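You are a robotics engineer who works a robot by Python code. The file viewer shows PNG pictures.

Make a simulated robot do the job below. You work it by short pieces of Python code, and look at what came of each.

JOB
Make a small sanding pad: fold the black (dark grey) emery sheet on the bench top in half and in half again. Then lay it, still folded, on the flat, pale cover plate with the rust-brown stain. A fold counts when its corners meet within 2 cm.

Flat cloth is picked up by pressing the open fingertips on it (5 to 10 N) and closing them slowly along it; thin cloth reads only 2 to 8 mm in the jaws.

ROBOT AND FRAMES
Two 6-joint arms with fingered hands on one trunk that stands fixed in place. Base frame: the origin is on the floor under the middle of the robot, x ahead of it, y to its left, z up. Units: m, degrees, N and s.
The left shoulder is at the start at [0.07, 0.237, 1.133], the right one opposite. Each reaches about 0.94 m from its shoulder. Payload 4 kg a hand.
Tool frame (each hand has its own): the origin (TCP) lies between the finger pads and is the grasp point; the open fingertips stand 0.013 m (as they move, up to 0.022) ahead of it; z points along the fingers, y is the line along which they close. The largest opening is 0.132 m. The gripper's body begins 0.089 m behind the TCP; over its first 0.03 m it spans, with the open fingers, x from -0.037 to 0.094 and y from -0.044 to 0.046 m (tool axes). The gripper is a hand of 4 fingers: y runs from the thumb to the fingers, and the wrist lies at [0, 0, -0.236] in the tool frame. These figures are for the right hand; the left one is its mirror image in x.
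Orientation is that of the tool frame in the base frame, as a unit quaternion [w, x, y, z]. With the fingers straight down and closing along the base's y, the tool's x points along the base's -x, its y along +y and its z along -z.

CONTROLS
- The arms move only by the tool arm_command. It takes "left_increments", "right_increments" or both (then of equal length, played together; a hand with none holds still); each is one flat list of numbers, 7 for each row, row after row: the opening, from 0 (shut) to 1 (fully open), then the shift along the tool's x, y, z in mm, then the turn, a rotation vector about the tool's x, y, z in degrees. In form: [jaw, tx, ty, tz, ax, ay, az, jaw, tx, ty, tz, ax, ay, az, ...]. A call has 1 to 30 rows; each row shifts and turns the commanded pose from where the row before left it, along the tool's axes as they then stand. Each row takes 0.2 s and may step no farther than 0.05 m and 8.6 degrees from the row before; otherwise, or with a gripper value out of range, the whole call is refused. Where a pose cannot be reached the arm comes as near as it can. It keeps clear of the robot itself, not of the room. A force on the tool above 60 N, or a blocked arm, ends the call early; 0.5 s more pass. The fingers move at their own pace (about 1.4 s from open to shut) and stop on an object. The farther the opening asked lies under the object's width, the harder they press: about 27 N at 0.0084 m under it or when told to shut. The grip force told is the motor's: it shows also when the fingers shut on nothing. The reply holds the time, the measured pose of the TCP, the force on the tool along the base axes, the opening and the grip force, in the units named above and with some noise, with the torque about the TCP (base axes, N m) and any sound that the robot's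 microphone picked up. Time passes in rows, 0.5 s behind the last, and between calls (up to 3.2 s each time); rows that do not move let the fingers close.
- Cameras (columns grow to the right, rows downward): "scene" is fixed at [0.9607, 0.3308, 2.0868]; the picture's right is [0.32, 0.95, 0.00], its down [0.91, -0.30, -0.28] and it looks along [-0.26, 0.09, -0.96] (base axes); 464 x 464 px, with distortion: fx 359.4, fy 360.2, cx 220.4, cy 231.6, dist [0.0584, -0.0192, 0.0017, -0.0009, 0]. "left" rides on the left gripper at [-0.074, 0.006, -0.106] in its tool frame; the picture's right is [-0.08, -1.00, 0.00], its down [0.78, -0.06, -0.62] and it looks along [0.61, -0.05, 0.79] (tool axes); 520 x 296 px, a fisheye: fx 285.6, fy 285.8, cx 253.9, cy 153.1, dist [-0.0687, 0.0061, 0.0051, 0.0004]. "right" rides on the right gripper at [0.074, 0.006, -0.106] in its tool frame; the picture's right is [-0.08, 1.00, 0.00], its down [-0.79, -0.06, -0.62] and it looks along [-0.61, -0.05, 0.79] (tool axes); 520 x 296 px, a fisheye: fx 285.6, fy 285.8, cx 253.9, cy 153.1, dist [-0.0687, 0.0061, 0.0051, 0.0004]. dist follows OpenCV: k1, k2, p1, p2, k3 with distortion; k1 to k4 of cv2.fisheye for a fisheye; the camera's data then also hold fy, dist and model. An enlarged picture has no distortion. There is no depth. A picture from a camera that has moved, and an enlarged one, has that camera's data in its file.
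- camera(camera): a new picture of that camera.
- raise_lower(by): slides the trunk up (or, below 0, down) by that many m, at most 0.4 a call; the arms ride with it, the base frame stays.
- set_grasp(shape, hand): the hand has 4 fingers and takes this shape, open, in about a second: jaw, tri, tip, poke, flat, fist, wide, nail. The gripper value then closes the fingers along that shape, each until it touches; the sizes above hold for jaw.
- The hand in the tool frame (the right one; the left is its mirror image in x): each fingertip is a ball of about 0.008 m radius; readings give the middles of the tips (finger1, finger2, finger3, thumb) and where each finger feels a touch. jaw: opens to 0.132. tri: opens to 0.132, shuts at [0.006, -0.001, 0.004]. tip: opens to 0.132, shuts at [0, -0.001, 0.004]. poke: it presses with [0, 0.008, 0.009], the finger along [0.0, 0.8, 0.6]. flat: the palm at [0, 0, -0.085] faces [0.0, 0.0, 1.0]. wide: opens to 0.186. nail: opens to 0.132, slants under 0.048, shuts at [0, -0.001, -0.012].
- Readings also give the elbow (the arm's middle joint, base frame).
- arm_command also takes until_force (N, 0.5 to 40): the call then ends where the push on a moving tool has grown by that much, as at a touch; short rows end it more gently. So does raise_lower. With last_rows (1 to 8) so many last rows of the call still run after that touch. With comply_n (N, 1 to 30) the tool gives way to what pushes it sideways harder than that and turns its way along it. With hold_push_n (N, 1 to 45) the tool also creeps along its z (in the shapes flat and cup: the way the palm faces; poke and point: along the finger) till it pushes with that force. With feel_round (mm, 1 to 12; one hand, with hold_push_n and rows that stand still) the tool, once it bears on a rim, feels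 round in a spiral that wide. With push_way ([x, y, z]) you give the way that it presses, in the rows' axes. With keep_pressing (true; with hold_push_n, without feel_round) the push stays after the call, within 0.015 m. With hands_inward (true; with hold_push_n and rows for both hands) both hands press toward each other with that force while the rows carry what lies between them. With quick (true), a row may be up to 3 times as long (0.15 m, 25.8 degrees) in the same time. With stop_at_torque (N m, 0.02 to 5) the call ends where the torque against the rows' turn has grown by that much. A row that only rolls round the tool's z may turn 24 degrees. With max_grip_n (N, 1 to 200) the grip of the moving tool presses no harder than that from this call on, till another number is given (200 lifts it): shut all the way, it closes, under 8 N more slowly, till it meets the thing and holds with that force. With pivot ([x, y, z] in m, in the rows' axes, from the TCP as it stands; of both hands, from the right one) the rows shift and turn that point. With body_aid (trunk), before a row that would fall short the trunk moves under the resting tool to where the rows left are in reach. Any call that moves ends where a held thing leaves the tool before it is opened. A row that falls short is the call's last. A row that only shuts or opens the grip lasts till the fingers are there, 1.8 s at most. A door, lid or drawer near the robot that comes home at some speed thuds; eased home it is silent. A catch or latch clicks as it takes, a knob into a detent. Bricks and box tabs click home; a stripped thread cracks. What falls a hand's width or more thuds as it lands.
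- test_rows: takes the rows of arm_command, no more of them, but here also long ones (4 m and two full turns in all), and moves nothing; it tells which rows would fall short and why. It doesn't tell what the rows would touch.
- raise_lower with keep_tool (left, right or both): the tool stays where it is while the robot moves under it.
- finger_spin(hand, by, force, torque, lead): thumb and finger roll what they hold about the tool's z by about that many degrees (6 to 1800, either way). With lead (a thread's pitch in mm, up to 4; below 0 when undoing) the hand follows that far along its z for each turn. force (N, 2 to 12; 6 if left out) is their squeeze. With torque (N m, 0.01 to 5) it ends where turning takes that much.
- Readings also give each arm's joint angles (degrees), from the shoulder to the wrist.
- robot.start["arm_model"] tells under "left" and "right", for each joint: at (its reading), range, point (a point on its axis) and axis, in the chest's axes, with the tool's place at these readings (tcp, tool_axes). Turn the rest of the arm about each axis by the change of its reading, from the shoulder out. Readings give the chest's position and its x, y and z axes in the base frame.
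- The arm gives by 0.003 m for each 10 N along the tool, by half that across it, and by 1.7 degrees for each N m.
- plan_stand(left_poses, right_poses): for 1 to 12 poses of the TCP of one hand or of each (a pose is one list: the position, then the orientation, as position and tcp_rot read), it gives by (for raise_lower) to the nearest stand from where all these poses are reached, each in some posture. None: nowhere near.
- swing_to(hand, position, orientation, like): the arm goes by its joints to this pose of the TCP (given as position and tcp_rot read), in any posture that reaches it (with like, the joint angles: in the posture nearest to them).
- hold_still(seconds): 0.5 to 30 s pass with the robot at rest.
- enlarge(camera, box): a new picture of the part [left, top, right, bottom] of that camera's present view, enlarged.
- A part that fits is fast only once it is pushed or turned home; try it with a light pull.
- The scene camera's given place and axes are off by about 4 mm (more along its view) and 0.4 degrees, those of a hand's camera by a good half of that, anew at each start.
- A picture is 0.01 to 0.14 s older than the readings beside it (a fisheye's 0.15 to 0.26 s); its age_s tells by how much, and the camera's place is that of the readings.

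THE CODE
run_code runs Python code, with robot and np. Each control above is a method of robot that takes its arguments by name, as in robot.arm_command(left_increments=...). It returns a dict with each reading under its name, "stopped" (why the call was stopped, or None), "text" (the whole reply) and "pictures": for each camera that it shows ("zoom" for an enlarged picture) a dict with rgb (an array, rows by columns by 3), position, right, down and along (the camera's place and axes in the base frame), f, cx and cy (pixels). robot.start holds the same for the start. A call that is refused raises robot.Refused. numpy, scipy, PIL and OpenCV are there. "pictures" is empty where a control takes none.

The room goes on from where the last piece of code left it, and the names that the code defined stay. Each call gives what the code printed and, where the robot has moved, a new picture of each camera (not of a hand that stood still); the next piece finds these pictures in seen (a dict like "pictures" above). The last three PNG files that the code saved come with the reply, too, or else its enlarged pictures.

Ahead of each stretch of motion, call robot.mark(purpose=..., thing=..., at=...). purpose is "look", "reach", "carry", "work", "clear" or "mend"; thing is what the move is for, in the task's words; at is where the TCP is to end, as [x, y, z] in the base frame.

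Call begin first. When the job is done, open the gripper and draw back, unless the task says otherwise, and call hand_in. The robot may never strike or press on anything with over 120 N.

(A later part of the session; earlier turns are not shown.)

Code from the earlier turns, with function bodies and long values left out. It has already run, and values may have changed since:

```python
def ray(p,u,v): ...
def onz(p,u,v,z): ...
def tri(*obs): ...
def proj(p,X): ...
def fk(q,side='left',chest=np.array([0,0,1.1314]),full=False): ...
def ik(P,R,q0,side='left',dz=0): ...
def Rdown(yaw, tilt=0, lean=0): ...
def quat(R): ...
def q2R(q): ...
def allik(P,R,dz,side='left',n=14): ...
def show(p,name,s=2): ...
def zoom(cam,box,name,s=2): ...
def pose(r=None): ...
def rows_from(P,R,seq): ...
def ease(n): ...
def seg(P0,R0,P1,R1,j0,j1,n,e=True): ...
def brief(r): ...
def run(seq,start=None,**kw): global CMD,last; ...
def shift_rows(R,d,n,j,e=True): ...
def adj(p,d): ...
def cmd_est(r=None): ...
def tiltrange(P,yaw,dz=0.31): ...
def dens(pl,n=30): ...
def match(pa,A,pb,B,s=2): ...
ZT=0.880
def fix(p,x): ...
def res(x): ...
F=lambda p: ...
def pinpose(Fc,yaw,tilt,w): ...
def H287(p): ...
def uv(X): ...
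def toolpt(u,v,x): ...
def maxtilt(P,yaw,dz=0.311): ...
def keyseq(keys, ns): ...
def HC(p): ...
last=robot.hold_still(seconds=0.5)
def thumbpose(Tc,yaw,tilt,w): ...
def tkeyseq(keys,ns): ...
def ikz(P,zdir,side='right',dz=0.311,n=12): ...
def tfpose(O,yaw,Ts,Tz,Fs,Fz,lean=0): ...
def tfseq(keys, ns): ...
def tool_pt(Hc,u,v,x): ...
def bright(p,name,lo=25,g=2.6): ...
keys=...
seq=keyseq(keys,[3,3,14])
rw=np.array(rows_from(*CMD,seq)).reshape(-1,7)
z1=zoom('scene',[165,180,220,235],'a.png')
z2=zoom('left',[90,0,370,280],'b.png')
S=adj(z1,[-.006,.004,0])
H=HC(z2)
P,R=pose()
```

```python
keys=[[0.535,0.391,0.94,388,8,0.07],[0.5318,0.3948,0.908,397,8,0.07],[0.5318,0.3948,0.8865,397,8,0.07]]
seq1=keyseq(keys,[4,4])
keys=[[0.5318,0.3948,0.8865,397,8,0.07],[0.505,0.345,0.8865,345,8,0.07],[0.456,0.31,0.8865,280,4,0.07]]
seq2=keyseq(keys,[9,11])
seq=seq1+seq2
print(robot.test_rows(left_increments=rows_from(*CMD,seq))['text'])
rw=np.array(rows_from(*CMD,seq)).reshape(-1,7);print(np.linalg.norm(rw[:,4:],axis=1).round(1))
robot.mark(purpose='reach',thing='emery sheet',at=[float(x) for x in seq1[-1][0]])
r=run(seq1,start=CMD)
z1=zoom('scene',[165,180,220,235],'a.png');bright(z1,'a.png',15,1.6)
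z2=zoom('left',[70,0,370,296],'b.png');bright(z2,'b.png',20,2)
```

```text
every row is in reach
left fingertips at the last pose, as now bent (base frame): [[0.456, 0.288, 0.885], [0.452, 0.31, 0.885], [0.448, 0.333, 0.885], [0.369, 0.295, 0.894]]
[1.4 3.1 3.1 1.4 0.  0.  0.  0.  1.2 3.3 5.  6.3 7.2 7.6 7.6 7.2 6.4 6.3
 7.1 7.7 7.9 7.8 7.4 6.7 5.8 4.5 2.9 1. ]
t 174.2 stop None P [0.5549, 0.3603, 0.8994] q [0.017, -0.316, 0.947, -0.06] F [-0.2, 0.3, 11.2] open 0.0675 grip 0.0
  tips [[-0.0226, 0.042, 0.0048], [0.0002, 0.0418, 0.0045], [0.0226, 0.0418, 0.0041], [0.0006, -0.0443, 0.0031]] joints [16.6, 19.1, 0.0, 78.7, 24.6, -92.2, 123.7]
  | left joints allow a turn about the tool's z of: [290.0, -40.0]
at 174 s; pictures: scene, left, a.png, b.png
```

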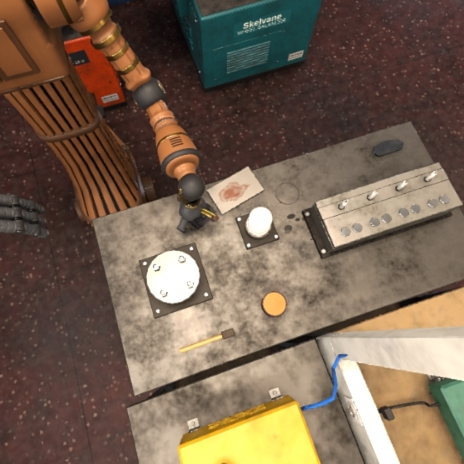

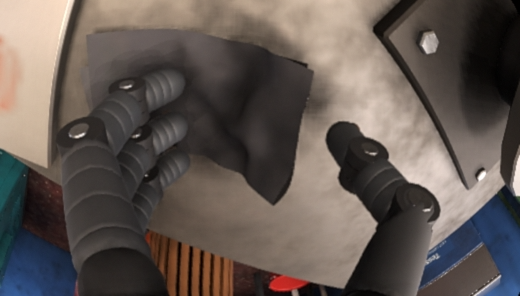

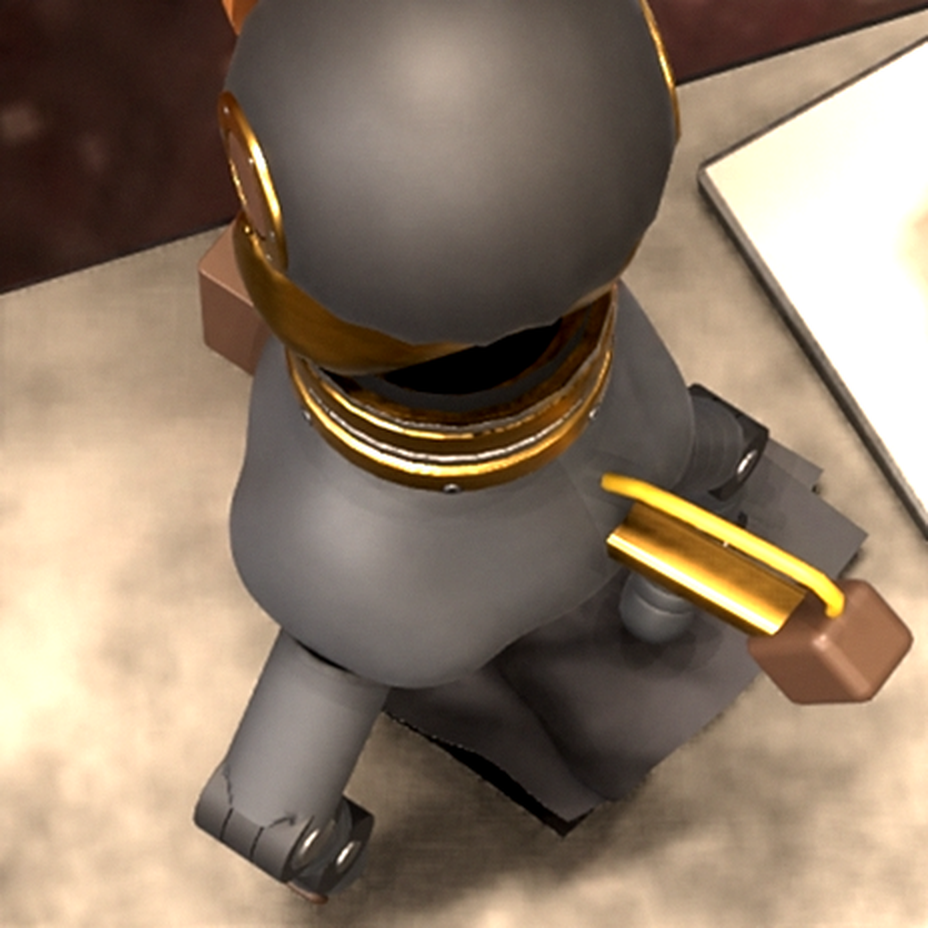

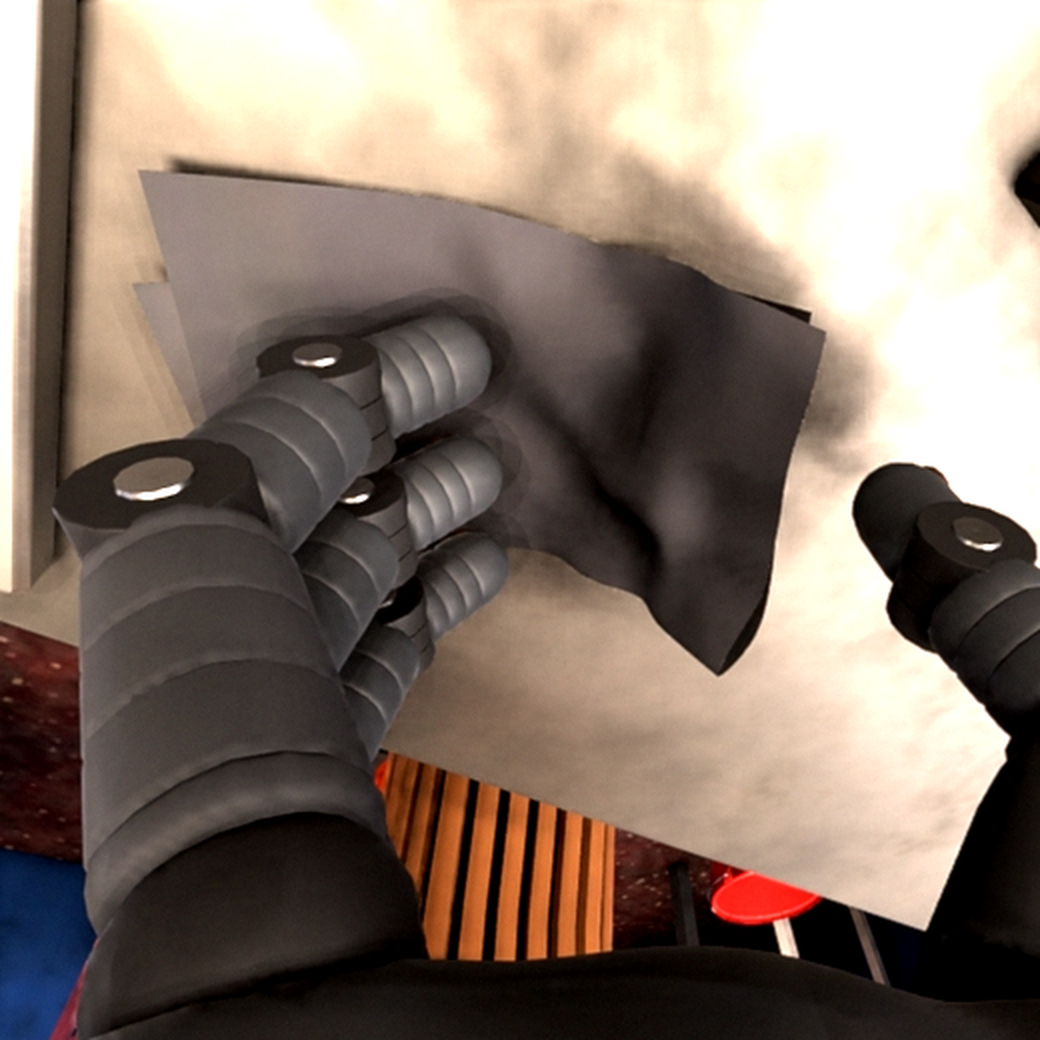

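```python
S=adj(z1,[-.006,.004,0]);H=HC(z2);P,R=pose()
print('cam',H['position'].round(4),'tips',[(P+R@np.array(t)).round(4) for t in last['left_fingertips']])
print('near top',tri((S,868/2,538/2),(H,139/2,170/2)))
print('near bot',tri((S,824/2,470/2),(H,134/2,285/2)))
print('far top',tri((S,571/2,821/2),(H,826/2,331/2)))
print('far bot',tri((S,565/2,838/2),(H,810/2,313/2)))
for nm,(u,v) in dict(nt=(139,170),nb=(134,285),ne=(205,415),neb=(192,420),sf=(719,675),sk=(640,597),s1=(550,553),s2=(510,548),e1=(600,243),e2=(440,195)).items():
    print(nm,[onz(H,u/2,v/2,z).round(4) for z in (0.883,0.89,0.897)])
z4=zoom('left',[70,10,190,130],'a.png');bright(z4,'a.png',20,2)
z5=zoom('scene',[200,198,220,218],'b.png');bright(z5,'b.png',15,1.6)
```

```text
cam [0.6    0.4234 1.0029] tips [array([0.5483, 0.4067, 0.8893]), array([0.5301, 0.3929, 0.8897]), array([0.5122, 0.3795, 0.8903]), array([0.581 , 0.3245, 0.9018])]
near top (array([0.5529, 0.4522, 0.8985]), [0.0027, 0.0027])
near bot (array([0.5378, 0.4479, 0.9002]), [0.002, 0.002])
far top (array([0.5959, 0.3757, 0.9144]), [0.0029, 0.0029])
far bot (array([0.5955, 0.3737, 0.9033]), [0.003, 0.003])
nt [array([0.5433, 0.4546, 0.883 ]), array([0.5466, 0.4528, 0.89  ]), array([0.5499, 0.451 , 0.897 ])]
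nb [array([0.5263, 0.45  , 0.883 ]), array([0.5306, 0.4484, 0.89  ]), array([0.5349, 0.4469, 0.897 ])]
ne [array([0.5102, 0.4338, 0.883 ]), array([0.5154, 0.4332, 0.89  ]), array([0.5207, 0.4326, 0.897 ])]
neb [array([0.5079, 0.4351, 0.883 ]), array([0.5133, 0.4344, 0.89  ]), array([0.5187, 0.4338, 0.897 ])]
sf [array([0.5109, 0.3072, 0.883 ]), array([0.5161, 0.314 , 0.89  ]), array([0.5213, 0.3207, 0.897 ])]
sk [array([0.5205, 0.3424, 0.883 ]), array([0.5252, 0.3471, 0.89  ]), array([0.5298, 0.3519, 0.897 ])]
s1 [array([0.5193, 0.3669, 0.883 ]), array([0.524 , 0.3702, 0.89  ]), array([0.5288, 0.3735, 0.897 ])]
s2 [array([0.5156, 0.3746, 0.883 ]), array([0.5205, 0.3775, 0.89  ]), array([0.5254, 0.3803, 0.897 ])]
e1 [array([0.5769, 0.3981, 0.883 ]), array([0.5783, 0.3995, 0.89  ]), array([0.5796, 0.401 , 0.897 ])]
e2 [array([0.5671, 0.421 , 0.883 ]), array([0.569 , 0.4212, 0.89  ]), array([0.5709, 0.4213, 0.897 ])]
at 174 s; pictures: a.png, b.png
```

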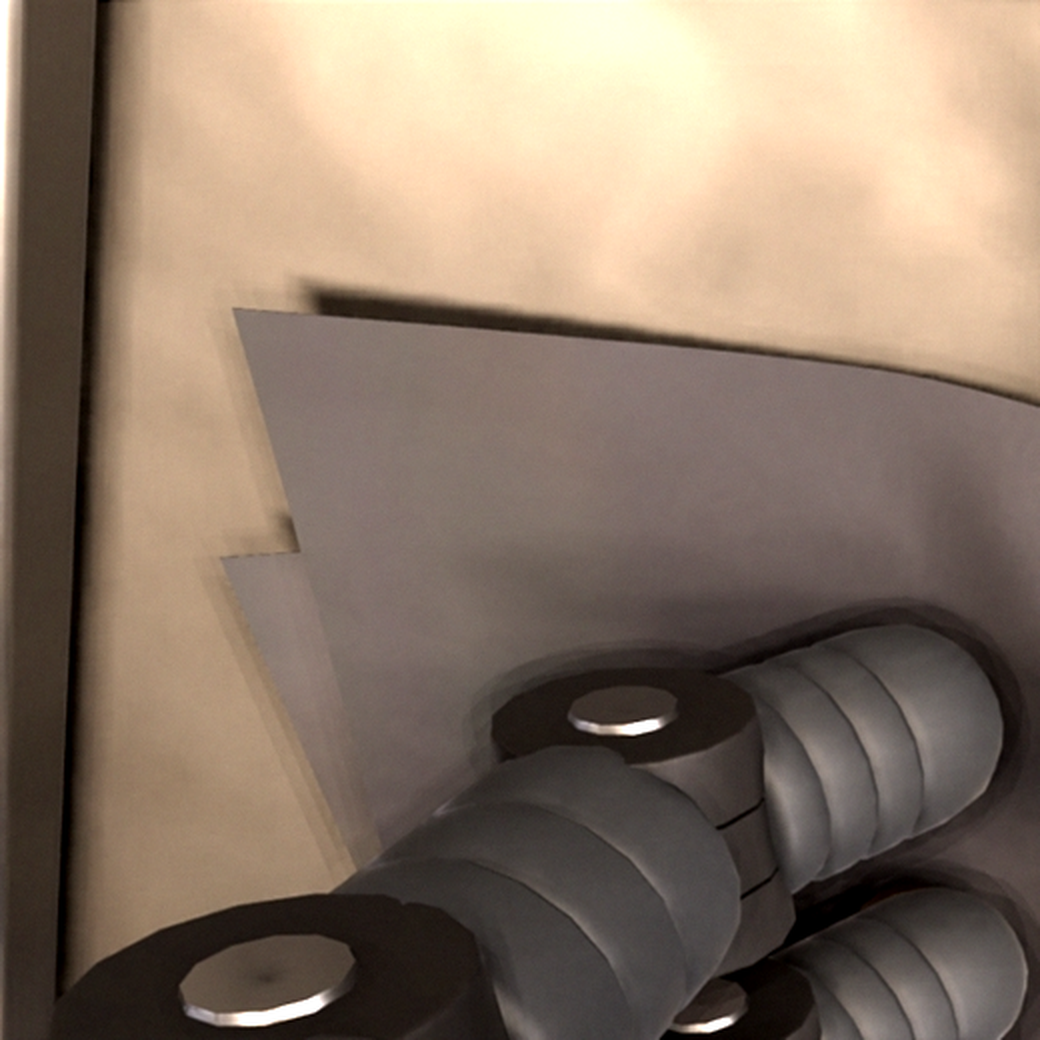

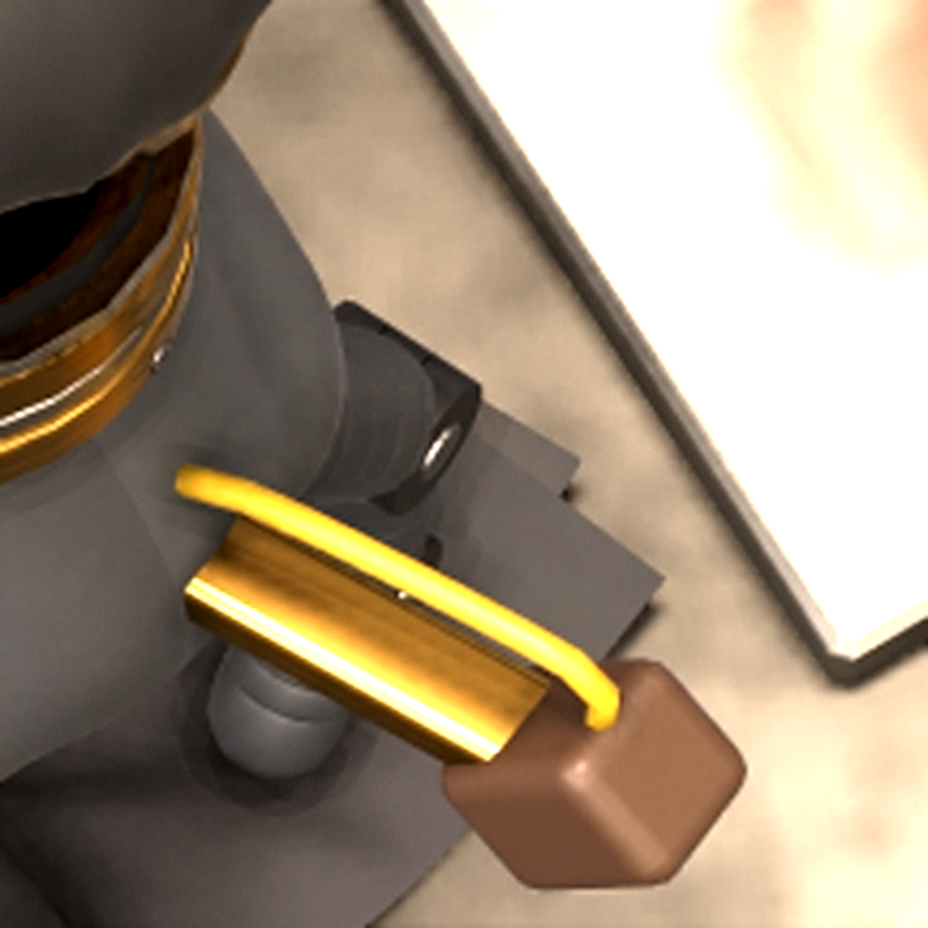

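```python
keys=[[0.5318,0.3948,0.8865,397,8,0.07],[0.527,0.345,0.8872,340,8,0.07],[0.525,0.31,0.8872,280,8,0.06]]
seq2=keyseq(keys,[10,10])
robot.mark(purpose='work',thing='emery sheet',at=[float(x) for x in seq2[-1][0]])
print(robot.test_rows(left_increments=rows_from(*CMD,seq2))['text'])
r=run(seq2,start=CMD)
z1=zoom('scene',[155,180,210,235],'a.png');bright(z1,'a.png',15,1.6)
z2=zoom('left',[70,0,370,296],'b.png');bright(z2,'b.png',20,2)
```

```text
every row is in reach
left fingertips at the last pose, as now bent (base frame): [[0.53, 0.288, 0.885], [0.526, 0.311, 0.885], [0.522, 0.334, 0.885], [0.442, 0.296, 0.899]]
t 178.7 stop None P [0.4882, 0.3036, 0.8999] q [-0.042, 0.64, 0.766, -0.049] F [-0.1, 0.9, 9.5] open 0.0592 grip 0.1
  tips [[-0.0236, 0.0368, 0.0054], [0.0004, 0.0366, 0.005], [0.0232, 0.0373, 0.0052], [0.0009, -0.0398, 0.003]] joints [12.5, 10.1, 0.0, 87.1, 11.3, -107.0, 9.9]
  | left joints allow a turn about the tool's z of: [180.0, -160.0]
at 179 s; pictures: scene, left, a.png, b.png
```

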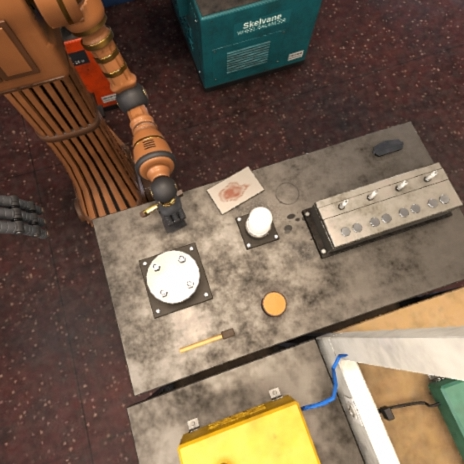

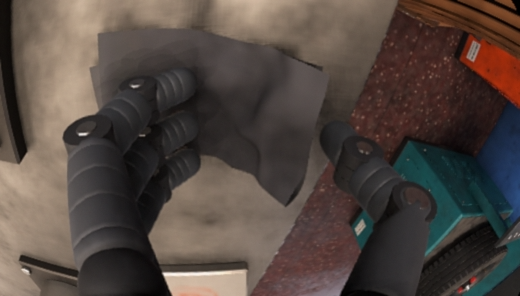

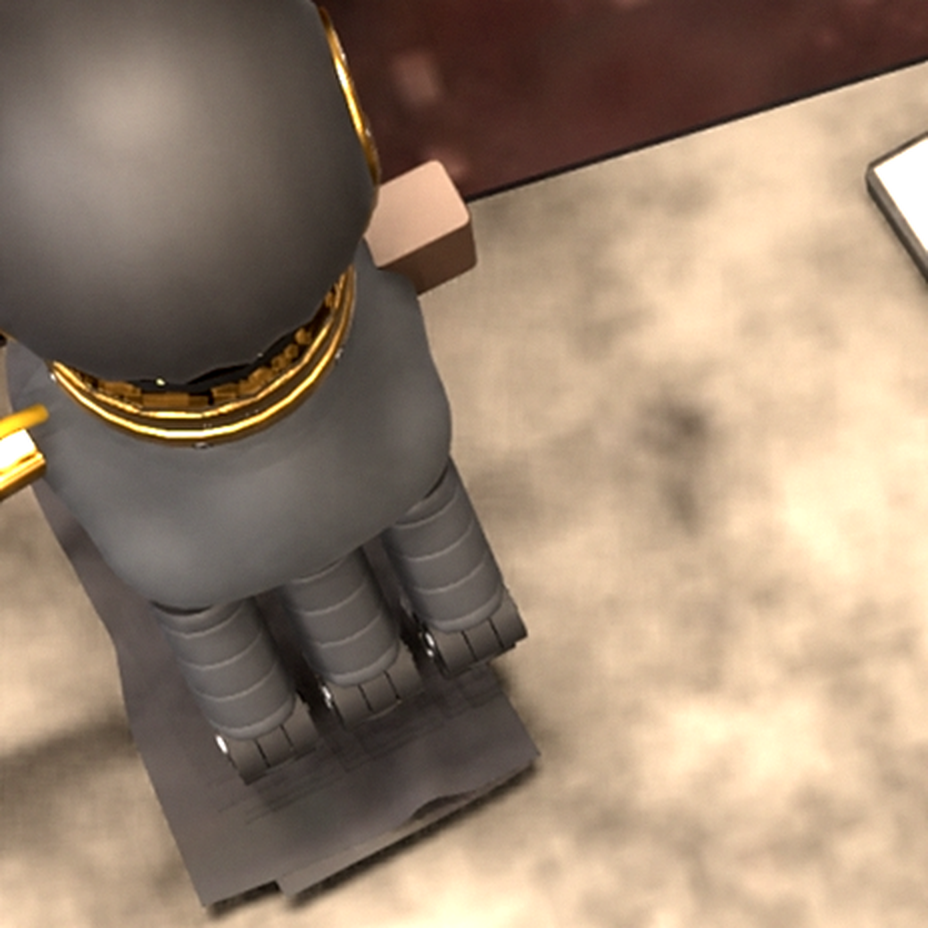

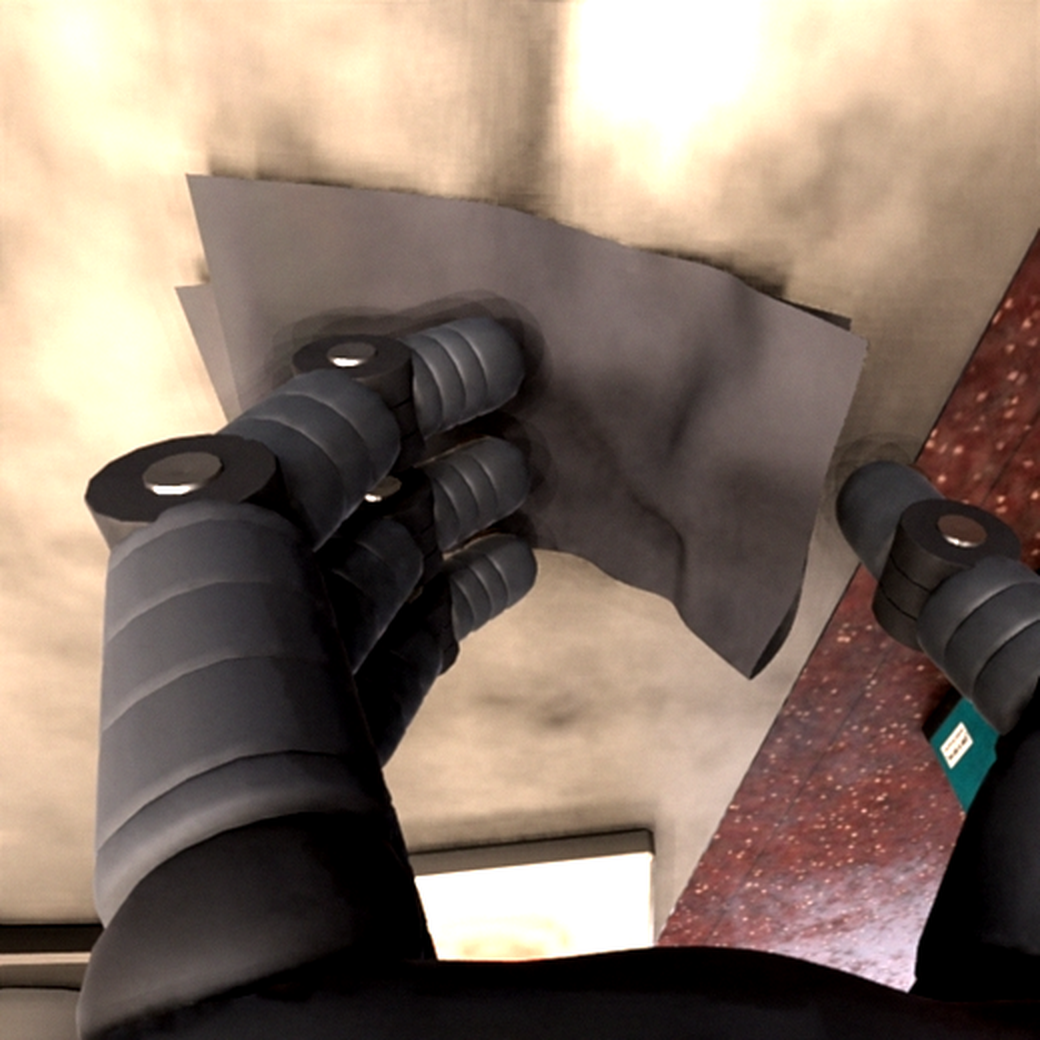

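```python
S=adj(z1,[-.006,.004,0])
for nm,(u,v) in dict(sn=(540,755),nt=(203,905),nb=(290,897),s1=(495,668)).items():
    print(nm,onz(S,u/2,v/2,0.885).round(4))
keys=[[0.525,0.31,0.8872,280,8,0.06],[0.525,0.31,0.902,280,8,0.06],[0.526,0.311,0.935,288,7,0.055],[0.535,0.325,0.94,365,0,0.02]]
seq=keyseq(keys,[3,3,14])
print(robot.test_rows(left_increments=rows_from(*CMD,seq))['text'])
robot.mark(purpose='mend',thing='emery sheet',at=[float(x) for x in seq[-1][0]])
r=run(seq,start=CMD)
z1=zoom('scene',[155,180,210,235],'a.png');bright(z1,'a.png',15,1.6)
z2=zoom('left',[130,0,390,260],'b.png');bright(z2,'b.png',20,2)
```

```text
sn [0.5631 0.3428 0.885 ]
nt [0.5721 0.2677 0.885 ]
nb [0.5761 0.2851 0.885 ]
s1 [0.5421 0.3395 0.885 ]
every row is in reach
left fingertips at the last pose, as now bent (base frame): [[0.554, 0.346, 0.938], [0.531, 0.344, 0.938], [0.508, 0.342, 0.938], [0.538, 0.268, 0.94]]
t 183.3 stop None P [0.5341, 0.307, 0.9428] q [-0.005, -0.044, 0.999, 0.001] F [-1.5, 0.0, 0.2] open 0.0209 grip 0.0
  tips [[-0.0227, 0.0179, 0.0052], [0.0, 0.0178, 0.0046], [0.0236, 0.0178, 0.0046], [0.0002, -0.0194, 0.004]] joints [16.4, 10.4, 0.0, 89.5, 10.4, -106.5, 95.0]
  | left joints allow a turn about the tool's z of: [260.0, -70.0]
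at 183 s; pictures: scene, left, a.png, b.png
```

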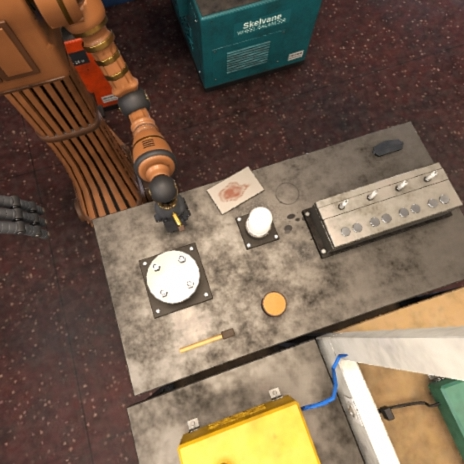

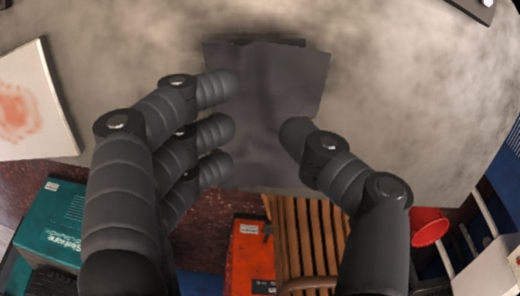

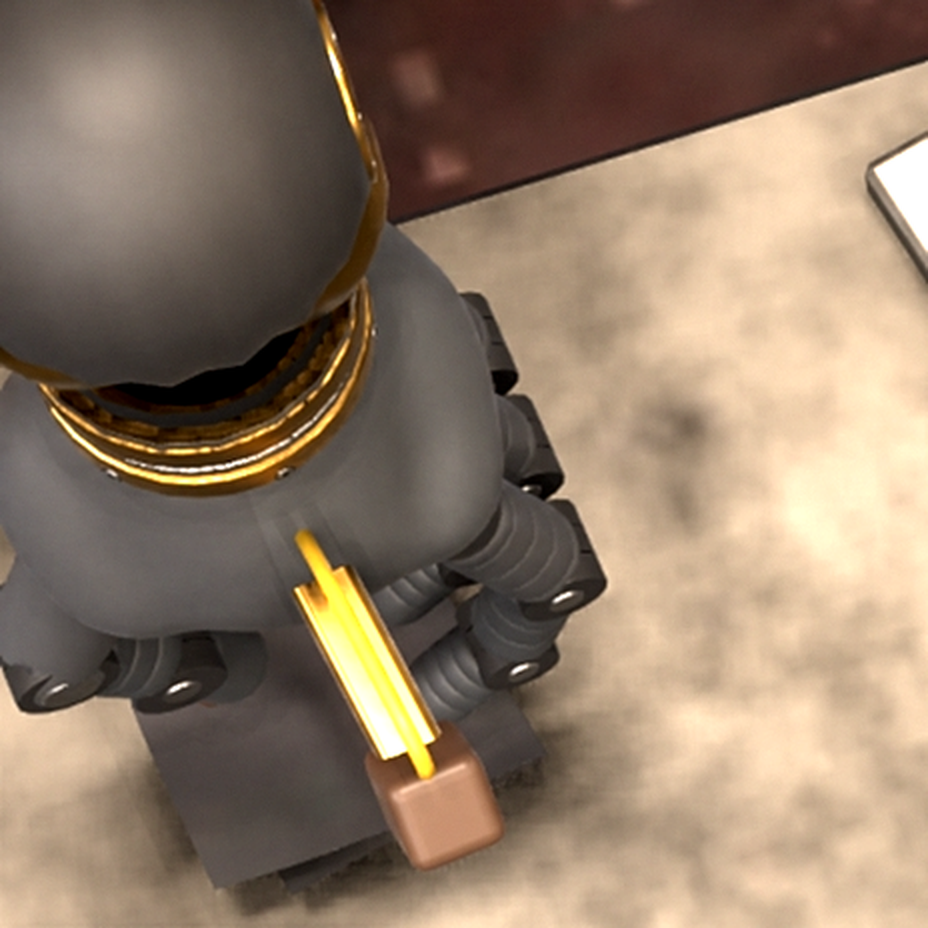

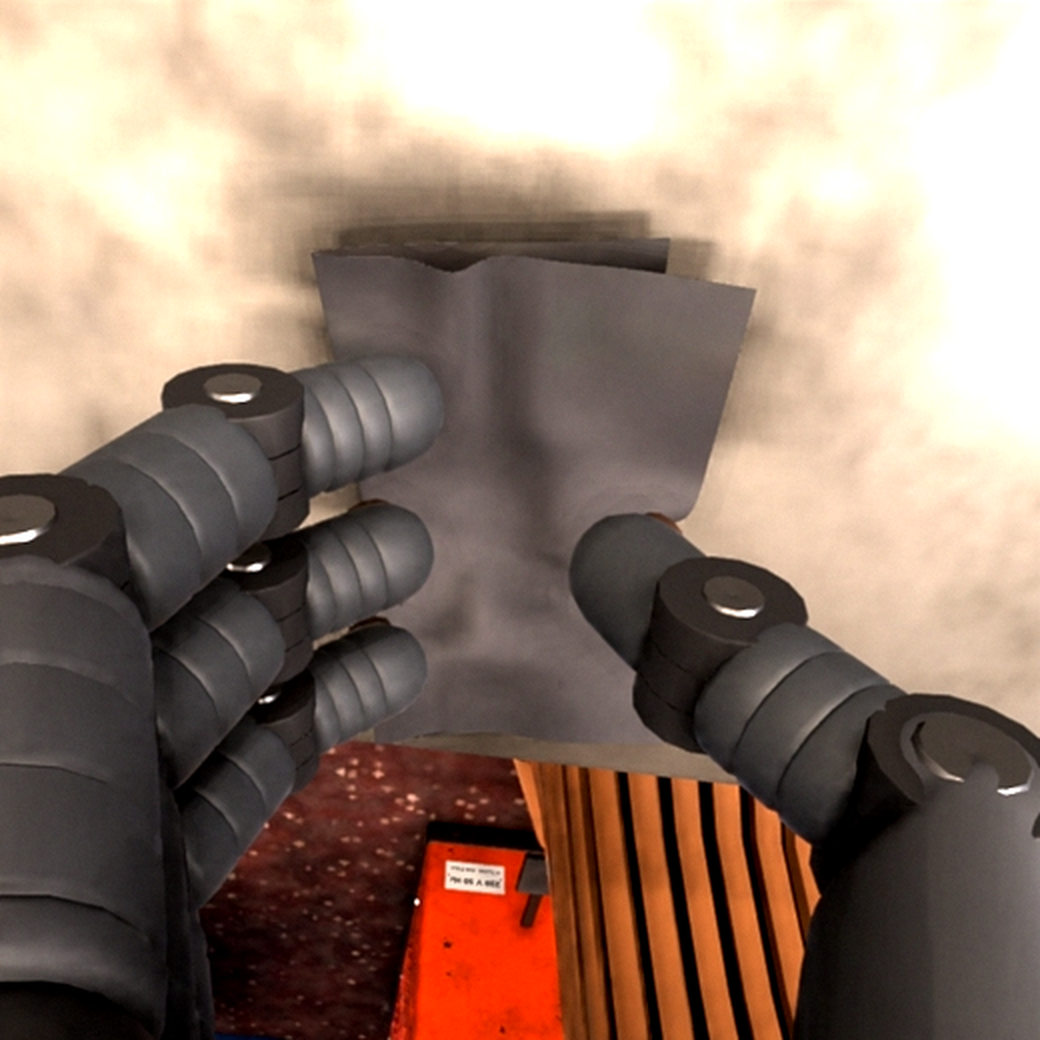

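```python
S=adj(z1,[-.006,.004,0]);H=HC(z2);P,R=pose()
print('cam',H['position'].round(4),'tips',[(P+R@np.array(t)).round(4) for t in last['left_fingertips']])
print('near top',tri((S,218/2,888/2),(H,755/2,290/2)))
print('near bot',tri((S,290/2,893/2),(H,669/2,238/2)))
print('spine end',tri((S,546/2,757/2),(H,314/2,252/2)))
for nm,(u,v) in dict(nt=(755,290),nb=(669,238),sn=(314,252),s1=(335,360),s2=(360,490),s3=(372,640),sf=(376,738),e1=(715,440),e2=(692,510),f1=(520,733),f2=(680,742)).items():
    print(nm,[onz(H,u/2,v/2,z).round(4) for z in (0.883,0.89,0.897)])
z4=zoom('left',[190,20,340,130],'a.png');bright(z4,'a.png',20,2)
```

```text
cam [0.6086 0.3244 1.0479] tips [array([0.5551, 0.3268, 0.9374]), array([0.5325, 0.3247, 0.9382]), array([0.509 , 0.3227, 0.9385]), array([0.5356, 0.2877, 0.9388])]
near top (array([0.5681, 0.2714, 0.8897]), [0.0028, 0.0028])
near bot (array([0.5681, 0.2839, 0.8689]), [0.0021, 0.0021])
spine end (array([0.5662, 0.344 , 0.9023]), [0.0032, 0.0032])
nt [array([0.5634, 0.2684, 0.883 ]), array([0.5654, 0.2708, 0.89  ]), array([0.5673, 0.2731, 0.897 ])]
nb [array([0.5695, 0.2862, 0.883 ]), array([0.5711, 0.2878, 0.89  ]), array([0.5728, 0.2895, 0.897 ])]
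sn [array([0.5569, 0.347 , 0.883 ]), array([0.5591, 0.3461, 0.89  ]), array([0.5613, 0.3451, 0.897 ])]
s1 [array([0.5378, 0.3422, 0.883 ]), array([0.5408, 0.3415, 0.89  ]), array([0.5438, 0.3407, 0.897 ])]
s2 [array([0.5105, 0.3354, 0.883 ]), array([0.5147, 0.3349, 0.89  ]), array([0.5188, 0.3344, 0.897 ])]
s3 [array([0.4704, 0.3294, 0.883 ]), array([0.4763, 0.3292, 0.89  ]), array([0.4821, 0.329 , 0.897 ])]
sf [array([0.4377, 0.3256, 0.883 ]), array([0.4449, 0.3256, 0.89  ]), array([0.4522, 0.3255, 0.897 ])]
e1 [array([0.5338, 0.266 , 0.883 ]), array([0.537 , 0.2685, 0.89  ]), array([0.5401, 0.271 , 0.897 ])]
e2 [array([0.5174, 0.2656, 0.883 ]), array([0.5212, 0.2681, 0.89  ]), array([0.5251, 0.2706, 0.897 ])]
f1 [array([0.4457, 0.2891, 0.883 ]), array([0.4526, 0.2906, 0.89  ]), array([0.4595, 0.2921, 0.897 ])]
f2 [array([0.4494, 0.2473, 0.883 ]), array([0.4561, 0.2506, 0.89  ]), array([0.4629, 0.2539, 0.897 ])]
at 183 s; pictures: a.png
```

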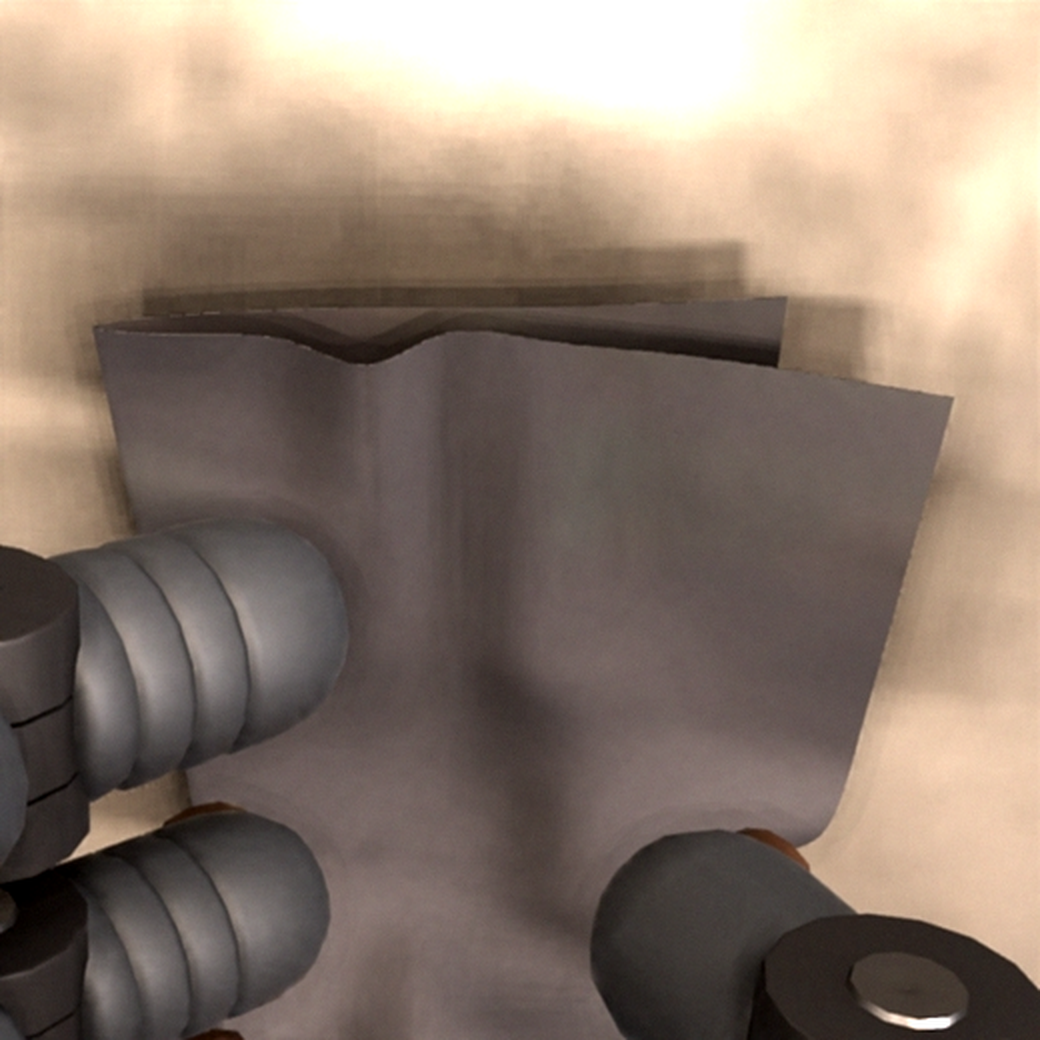

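```python
O=[0.5297,0.3395,372.5]
P,R=CMD;Fc=P+R@np.array([0,0.008+0.02/2,0.005])
p1=tfpose(O[:2],O[2],-56,32,12,30)
seq=seg(P,R,p1[0],p1[1],0.02/.132,p1[2],5)
keys=[O+[-56,32,12,30],O+[-56,15,12,13],O+[-56,9.6,12,7.8],O+[-56,9.6,12,7.8],O+[-40,9.6,12,7.8],O+[-40,9.6,12,7.8]]
seq+=tfseq(keys,[3,3,1,7,2])
print(robot.test_rows(left_increments=rows_from(*CMD,seq))['text'])
robot.mark(purpose='mend',thing='emery sheet',at=[float(x) for x in seq[-1][0]])
r=run(seq,start=CMD);print(r['left_ft_torque'])
z1=zoom('scene',[155,180,210,235],'a.png');bright(z1,'a.png',15,1.6)
z2=zoom('left',[120,0,390,270],'b.png');bright(z2,'b.png',20,2)
```

```text
every row is in reach
left fingertips at the last pose, as now bent (base frame): [[0.548, 0.349, 0.885], [0.526, 0.344, 0.886], [0.503, 0.339, 0.886], [0.534, 0.307, 0.887]]
t 188.1 stop None P [0.531, 0.3263, 0.8954] q [-0.003, -0.112, 0.994, -0.009] F [0.4, -2.1, 9.0] open 0.0359 grip 0.1
  tips [[-0.0232, 0.0239, 0.0054], [0.0, 0.0251, 0.0042], [0.0229, 0.0263, 0.0048], [0.0005, -0.029, 0.0042]] joints [14.7, 12.7, 0.0, 83.1, 13.3, -98.1, 101.4]
  | left_mean force: [0.31, -2.14, 8.25]
  | left_touch: [[-0.0254, 0.0237, 0.0142], [-0.0023, 0.0247, 0.0138], [0.0216, 0.0249, 0.015], -]
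  | left joints allow a turn about the tool's z of: [270.0, -70.0]
[0.13, 0.01, 0.01]
at 188 s; pictures: scene, left, a.png, b.png
```

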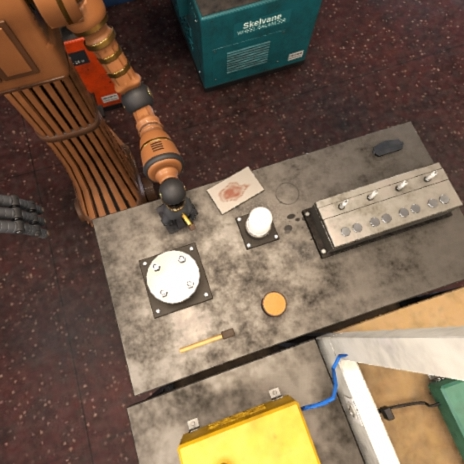

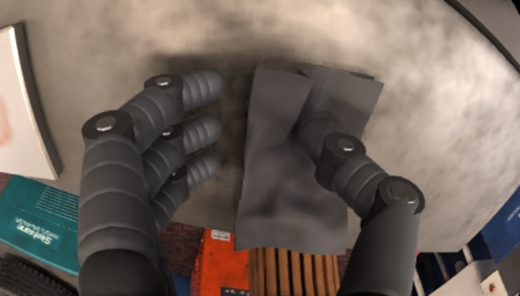

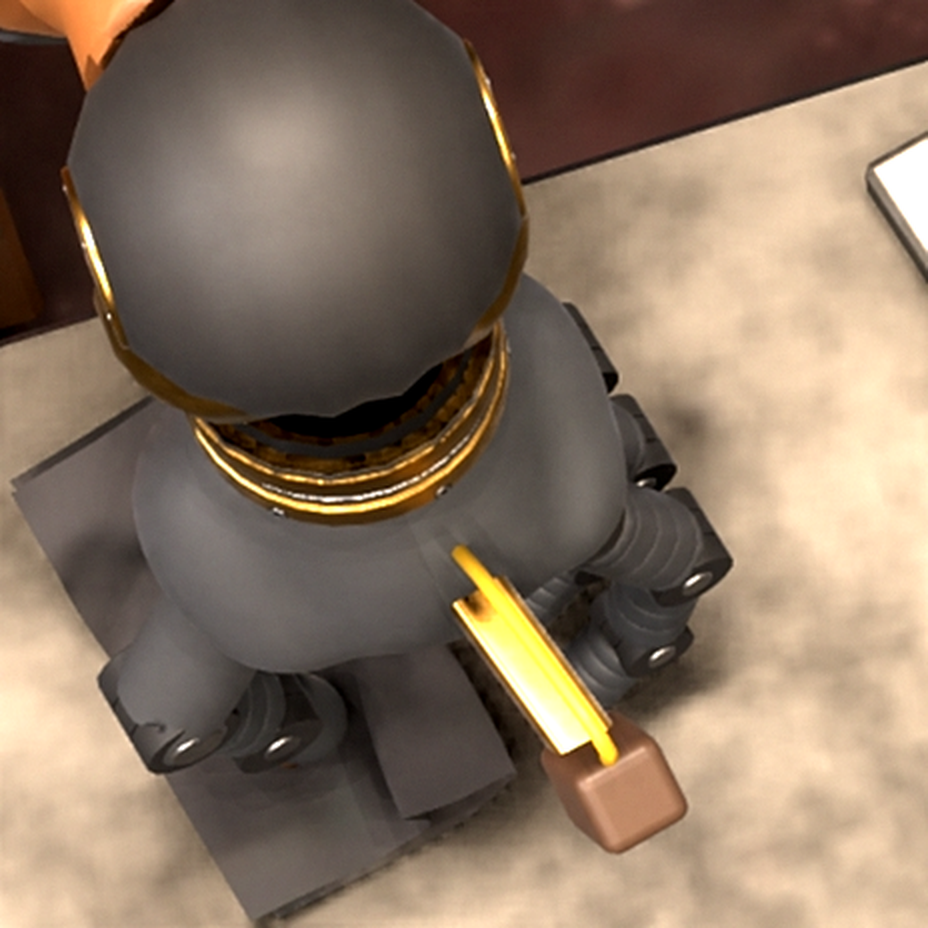

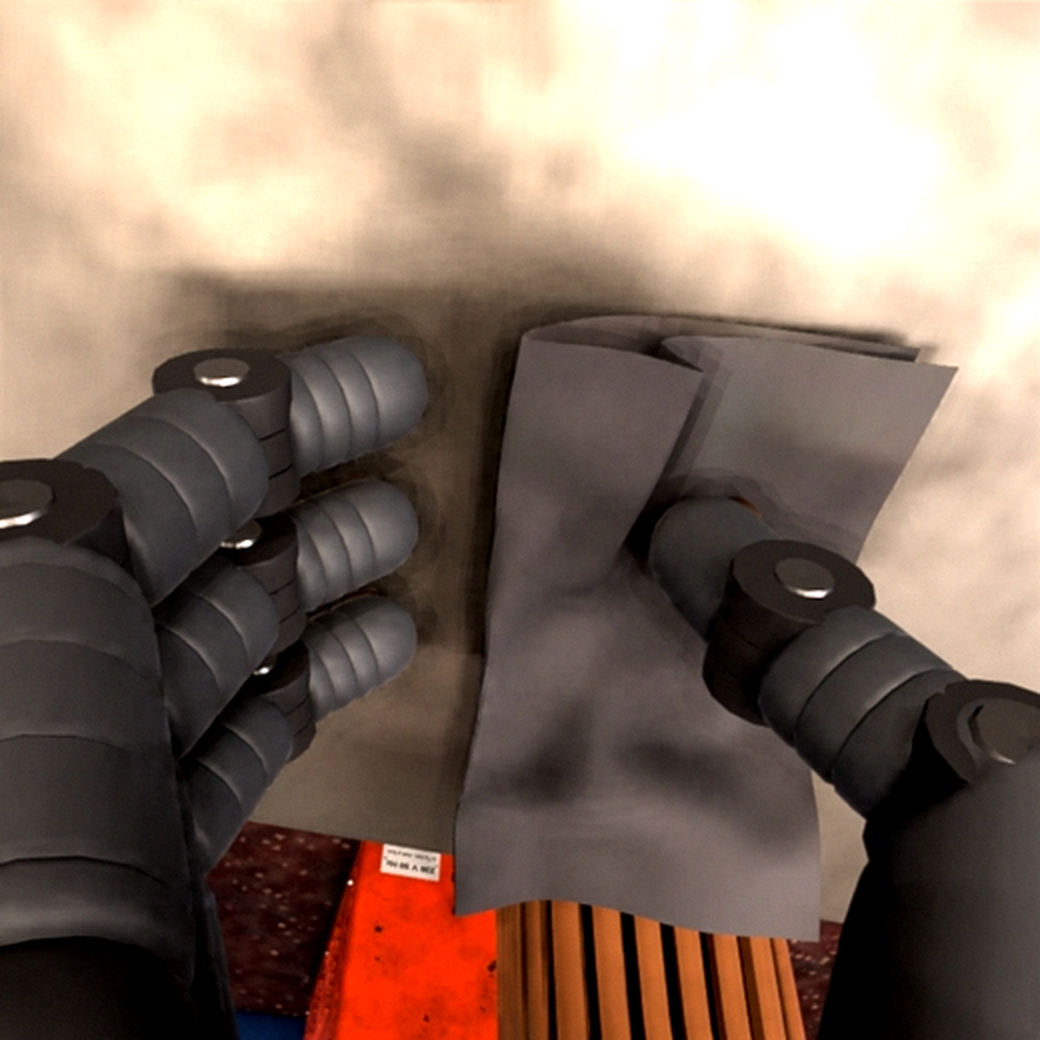

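```python
S=adj(z1,[-.006,.004,0]);H=HC(z2);P,R=pose()
ey=np.array([-np.sin(np.radians(372.5)),np.cos(np.radians(372.5))]);ex=np.array([ey[1],-ey[0]])
def sa(X): d=np.array(X[:2])-np.array(O[:2]);return (round(d@ey*1000,1),round(d@ex*1000,1),round((X[2]-ZT)*1000,1))
print('cam',sa(H['position']),'tips',[sa(P+R@np.array(t)) for t in last['left_fingertips']])
for nm,a,b in [('ridge',(405,820),(702,372)),('spine',(515,775),(522,336)),('nt',(253,921),(958,368))]:
    X,e=tri((S,a[0]/2,a[1]/2),(H,b[0]/2,b[1]/2));print(nm,sa(X),e)
for nm,(u,v) in dict(nt=(958,368),nb=(918,349),sn=(522,336),ridge=(702,372),valley=(660,341),r2=(640,520),s1=(497,500),s2=(482,690),s3=(458,820),sf=(455,914),cf=(817,940),e=(858,558)).items():
    print(nm,[sa(onz(H,u/2,v/2,z)) for z in (0.883,0.89,0.897)])
z4=zoom('left',[230,30,400,130],'a.png');bright(z4,'a.png',20,2)
z5=zoom('scene',[166,213,192,239],'b.png');bright(z5,'b.png',15,2)
```

```text
cam (np.float64(-0.8), np.float64(72.3), np.float64(120.8)) tips [(np.float64(10.8), np.float64(21.4), np.float64(9.4)), (np.float64(11.9), np.float64(-1.8), np.float64(10.8)), (np.float64(12.9), np.float64(-24.7), np.float64(10.3)), (np.float64(-42.2), np.float64(-1.9), np.float64(11.7))]
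ridge (np.float64(-33.9), np.float64(27.6), np.float64(4.7)) [0.0034, 0.0034]
spine (np.float64(-8.8), np.float64(31.1), np.float64(5.4)) [0.0037, 0.0037]
nt (np.float64(-71.7), np.float64(29.4), np.float64(0.8)) [0.0032, 0.0032]
nt [(np.float64(-70.6), np.float64(26.8), np.float64(3.0)), (np.float64(-66.5), np.float64(29.5), np.float64(10.0)), (np.float64(-62.4), np.float64(32.2), np.float64(17.0))]
nb [(np.float64(-63.8), np.float64(29.2), np.float64(3.0)), (np.float64(-60.0), np.float64(31.7), np.float64(10.0)), (np.float64(-56.3), np.float64(34.3), np.float64(17.0))]
sn [(np.float64(-7.3), np.float64(26.7), np.float64(3.0)), (np.float64(-6.9), np.float64(29.4), np.float64(10.0)), (np.float64(-6.5), np.float64(32.1), np.float64(17.0))]
ridge [(np.float64(-33.7), np.float64(23.4), np.float64(3.0)), (np.float64(-31.8), np.float64(26.3), np.float64(10.0)), (np.float64(-29.8), np.float64(29.2), np.float64(17.0))]
valley [(np.float64(-26.8), np.float64(27.5), np.float64(3.0)), (np.float64(-25.2), np.float64(30.2), np.float64(10.0)), (np.float64(-23.7), np.float64(32.8), np.float64(17.0))]
r2 [(np.float64(-29.1), np.float64(-2.4), np.float64(3.0)), (np.float64(-27.5), np.float64(2.0), np.float64(10.0)), (np.float64(-25.8), np.float64(6.5), np.float64(17.0))]
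s1 [(np.float64(-5.6), np.float64(-0.3), np.float64(3.0)), (np.float64(-5.4), np.float64(4.0), np.float64(10.0)), (np.float64(-5.1), np.float64(8.3), np.float64(17.0))]
s2 [(np.float64(-5.7), np.float64(-42.6), np.float64(3.0)), (np.float64(-5.4), np.float64(-35.8), np.float64(10.0)), (np.float64(-5.2), np.float64(-28.9), np.float64(17.0))]
s3 [(np.float64(-2.8), np.float64(-82.4), np.float64(3.0)), (np.float64(-2.7), np.float64(-73.2), np.float64(10.0)), (np.float64(-2.6), np.float64(-64.0), np.float64(17.0))]
sf [(np.float64(-3.6), np.float64(-119.3), np.float64(3.0)), (np.float64(-3.4), np.float64(-107.9), np.float64(10.0)), (np.float64(-3.3), np.float64(-96.5), np.float64(17.0))]
cf [(np.float64(-96.7), np.float64(-125.7), np.float64(3.0)), (np.float64(-91.0), np.float64(-113.9), np.float64(10.0)), (np.float64(-85.3), np.float64(-102.2), np.float64(17.0))]
e [(np.float64(-67.3), np.float64(-7.2), np.float64(3.0)), (np.float64(-63.4), np.float64(-2.5), np.float64(10.0)), (np.float64(-59.4), np.float64(2.2), np.float64(17.0))]
at 188 s; pictures: a.png, b.png
```

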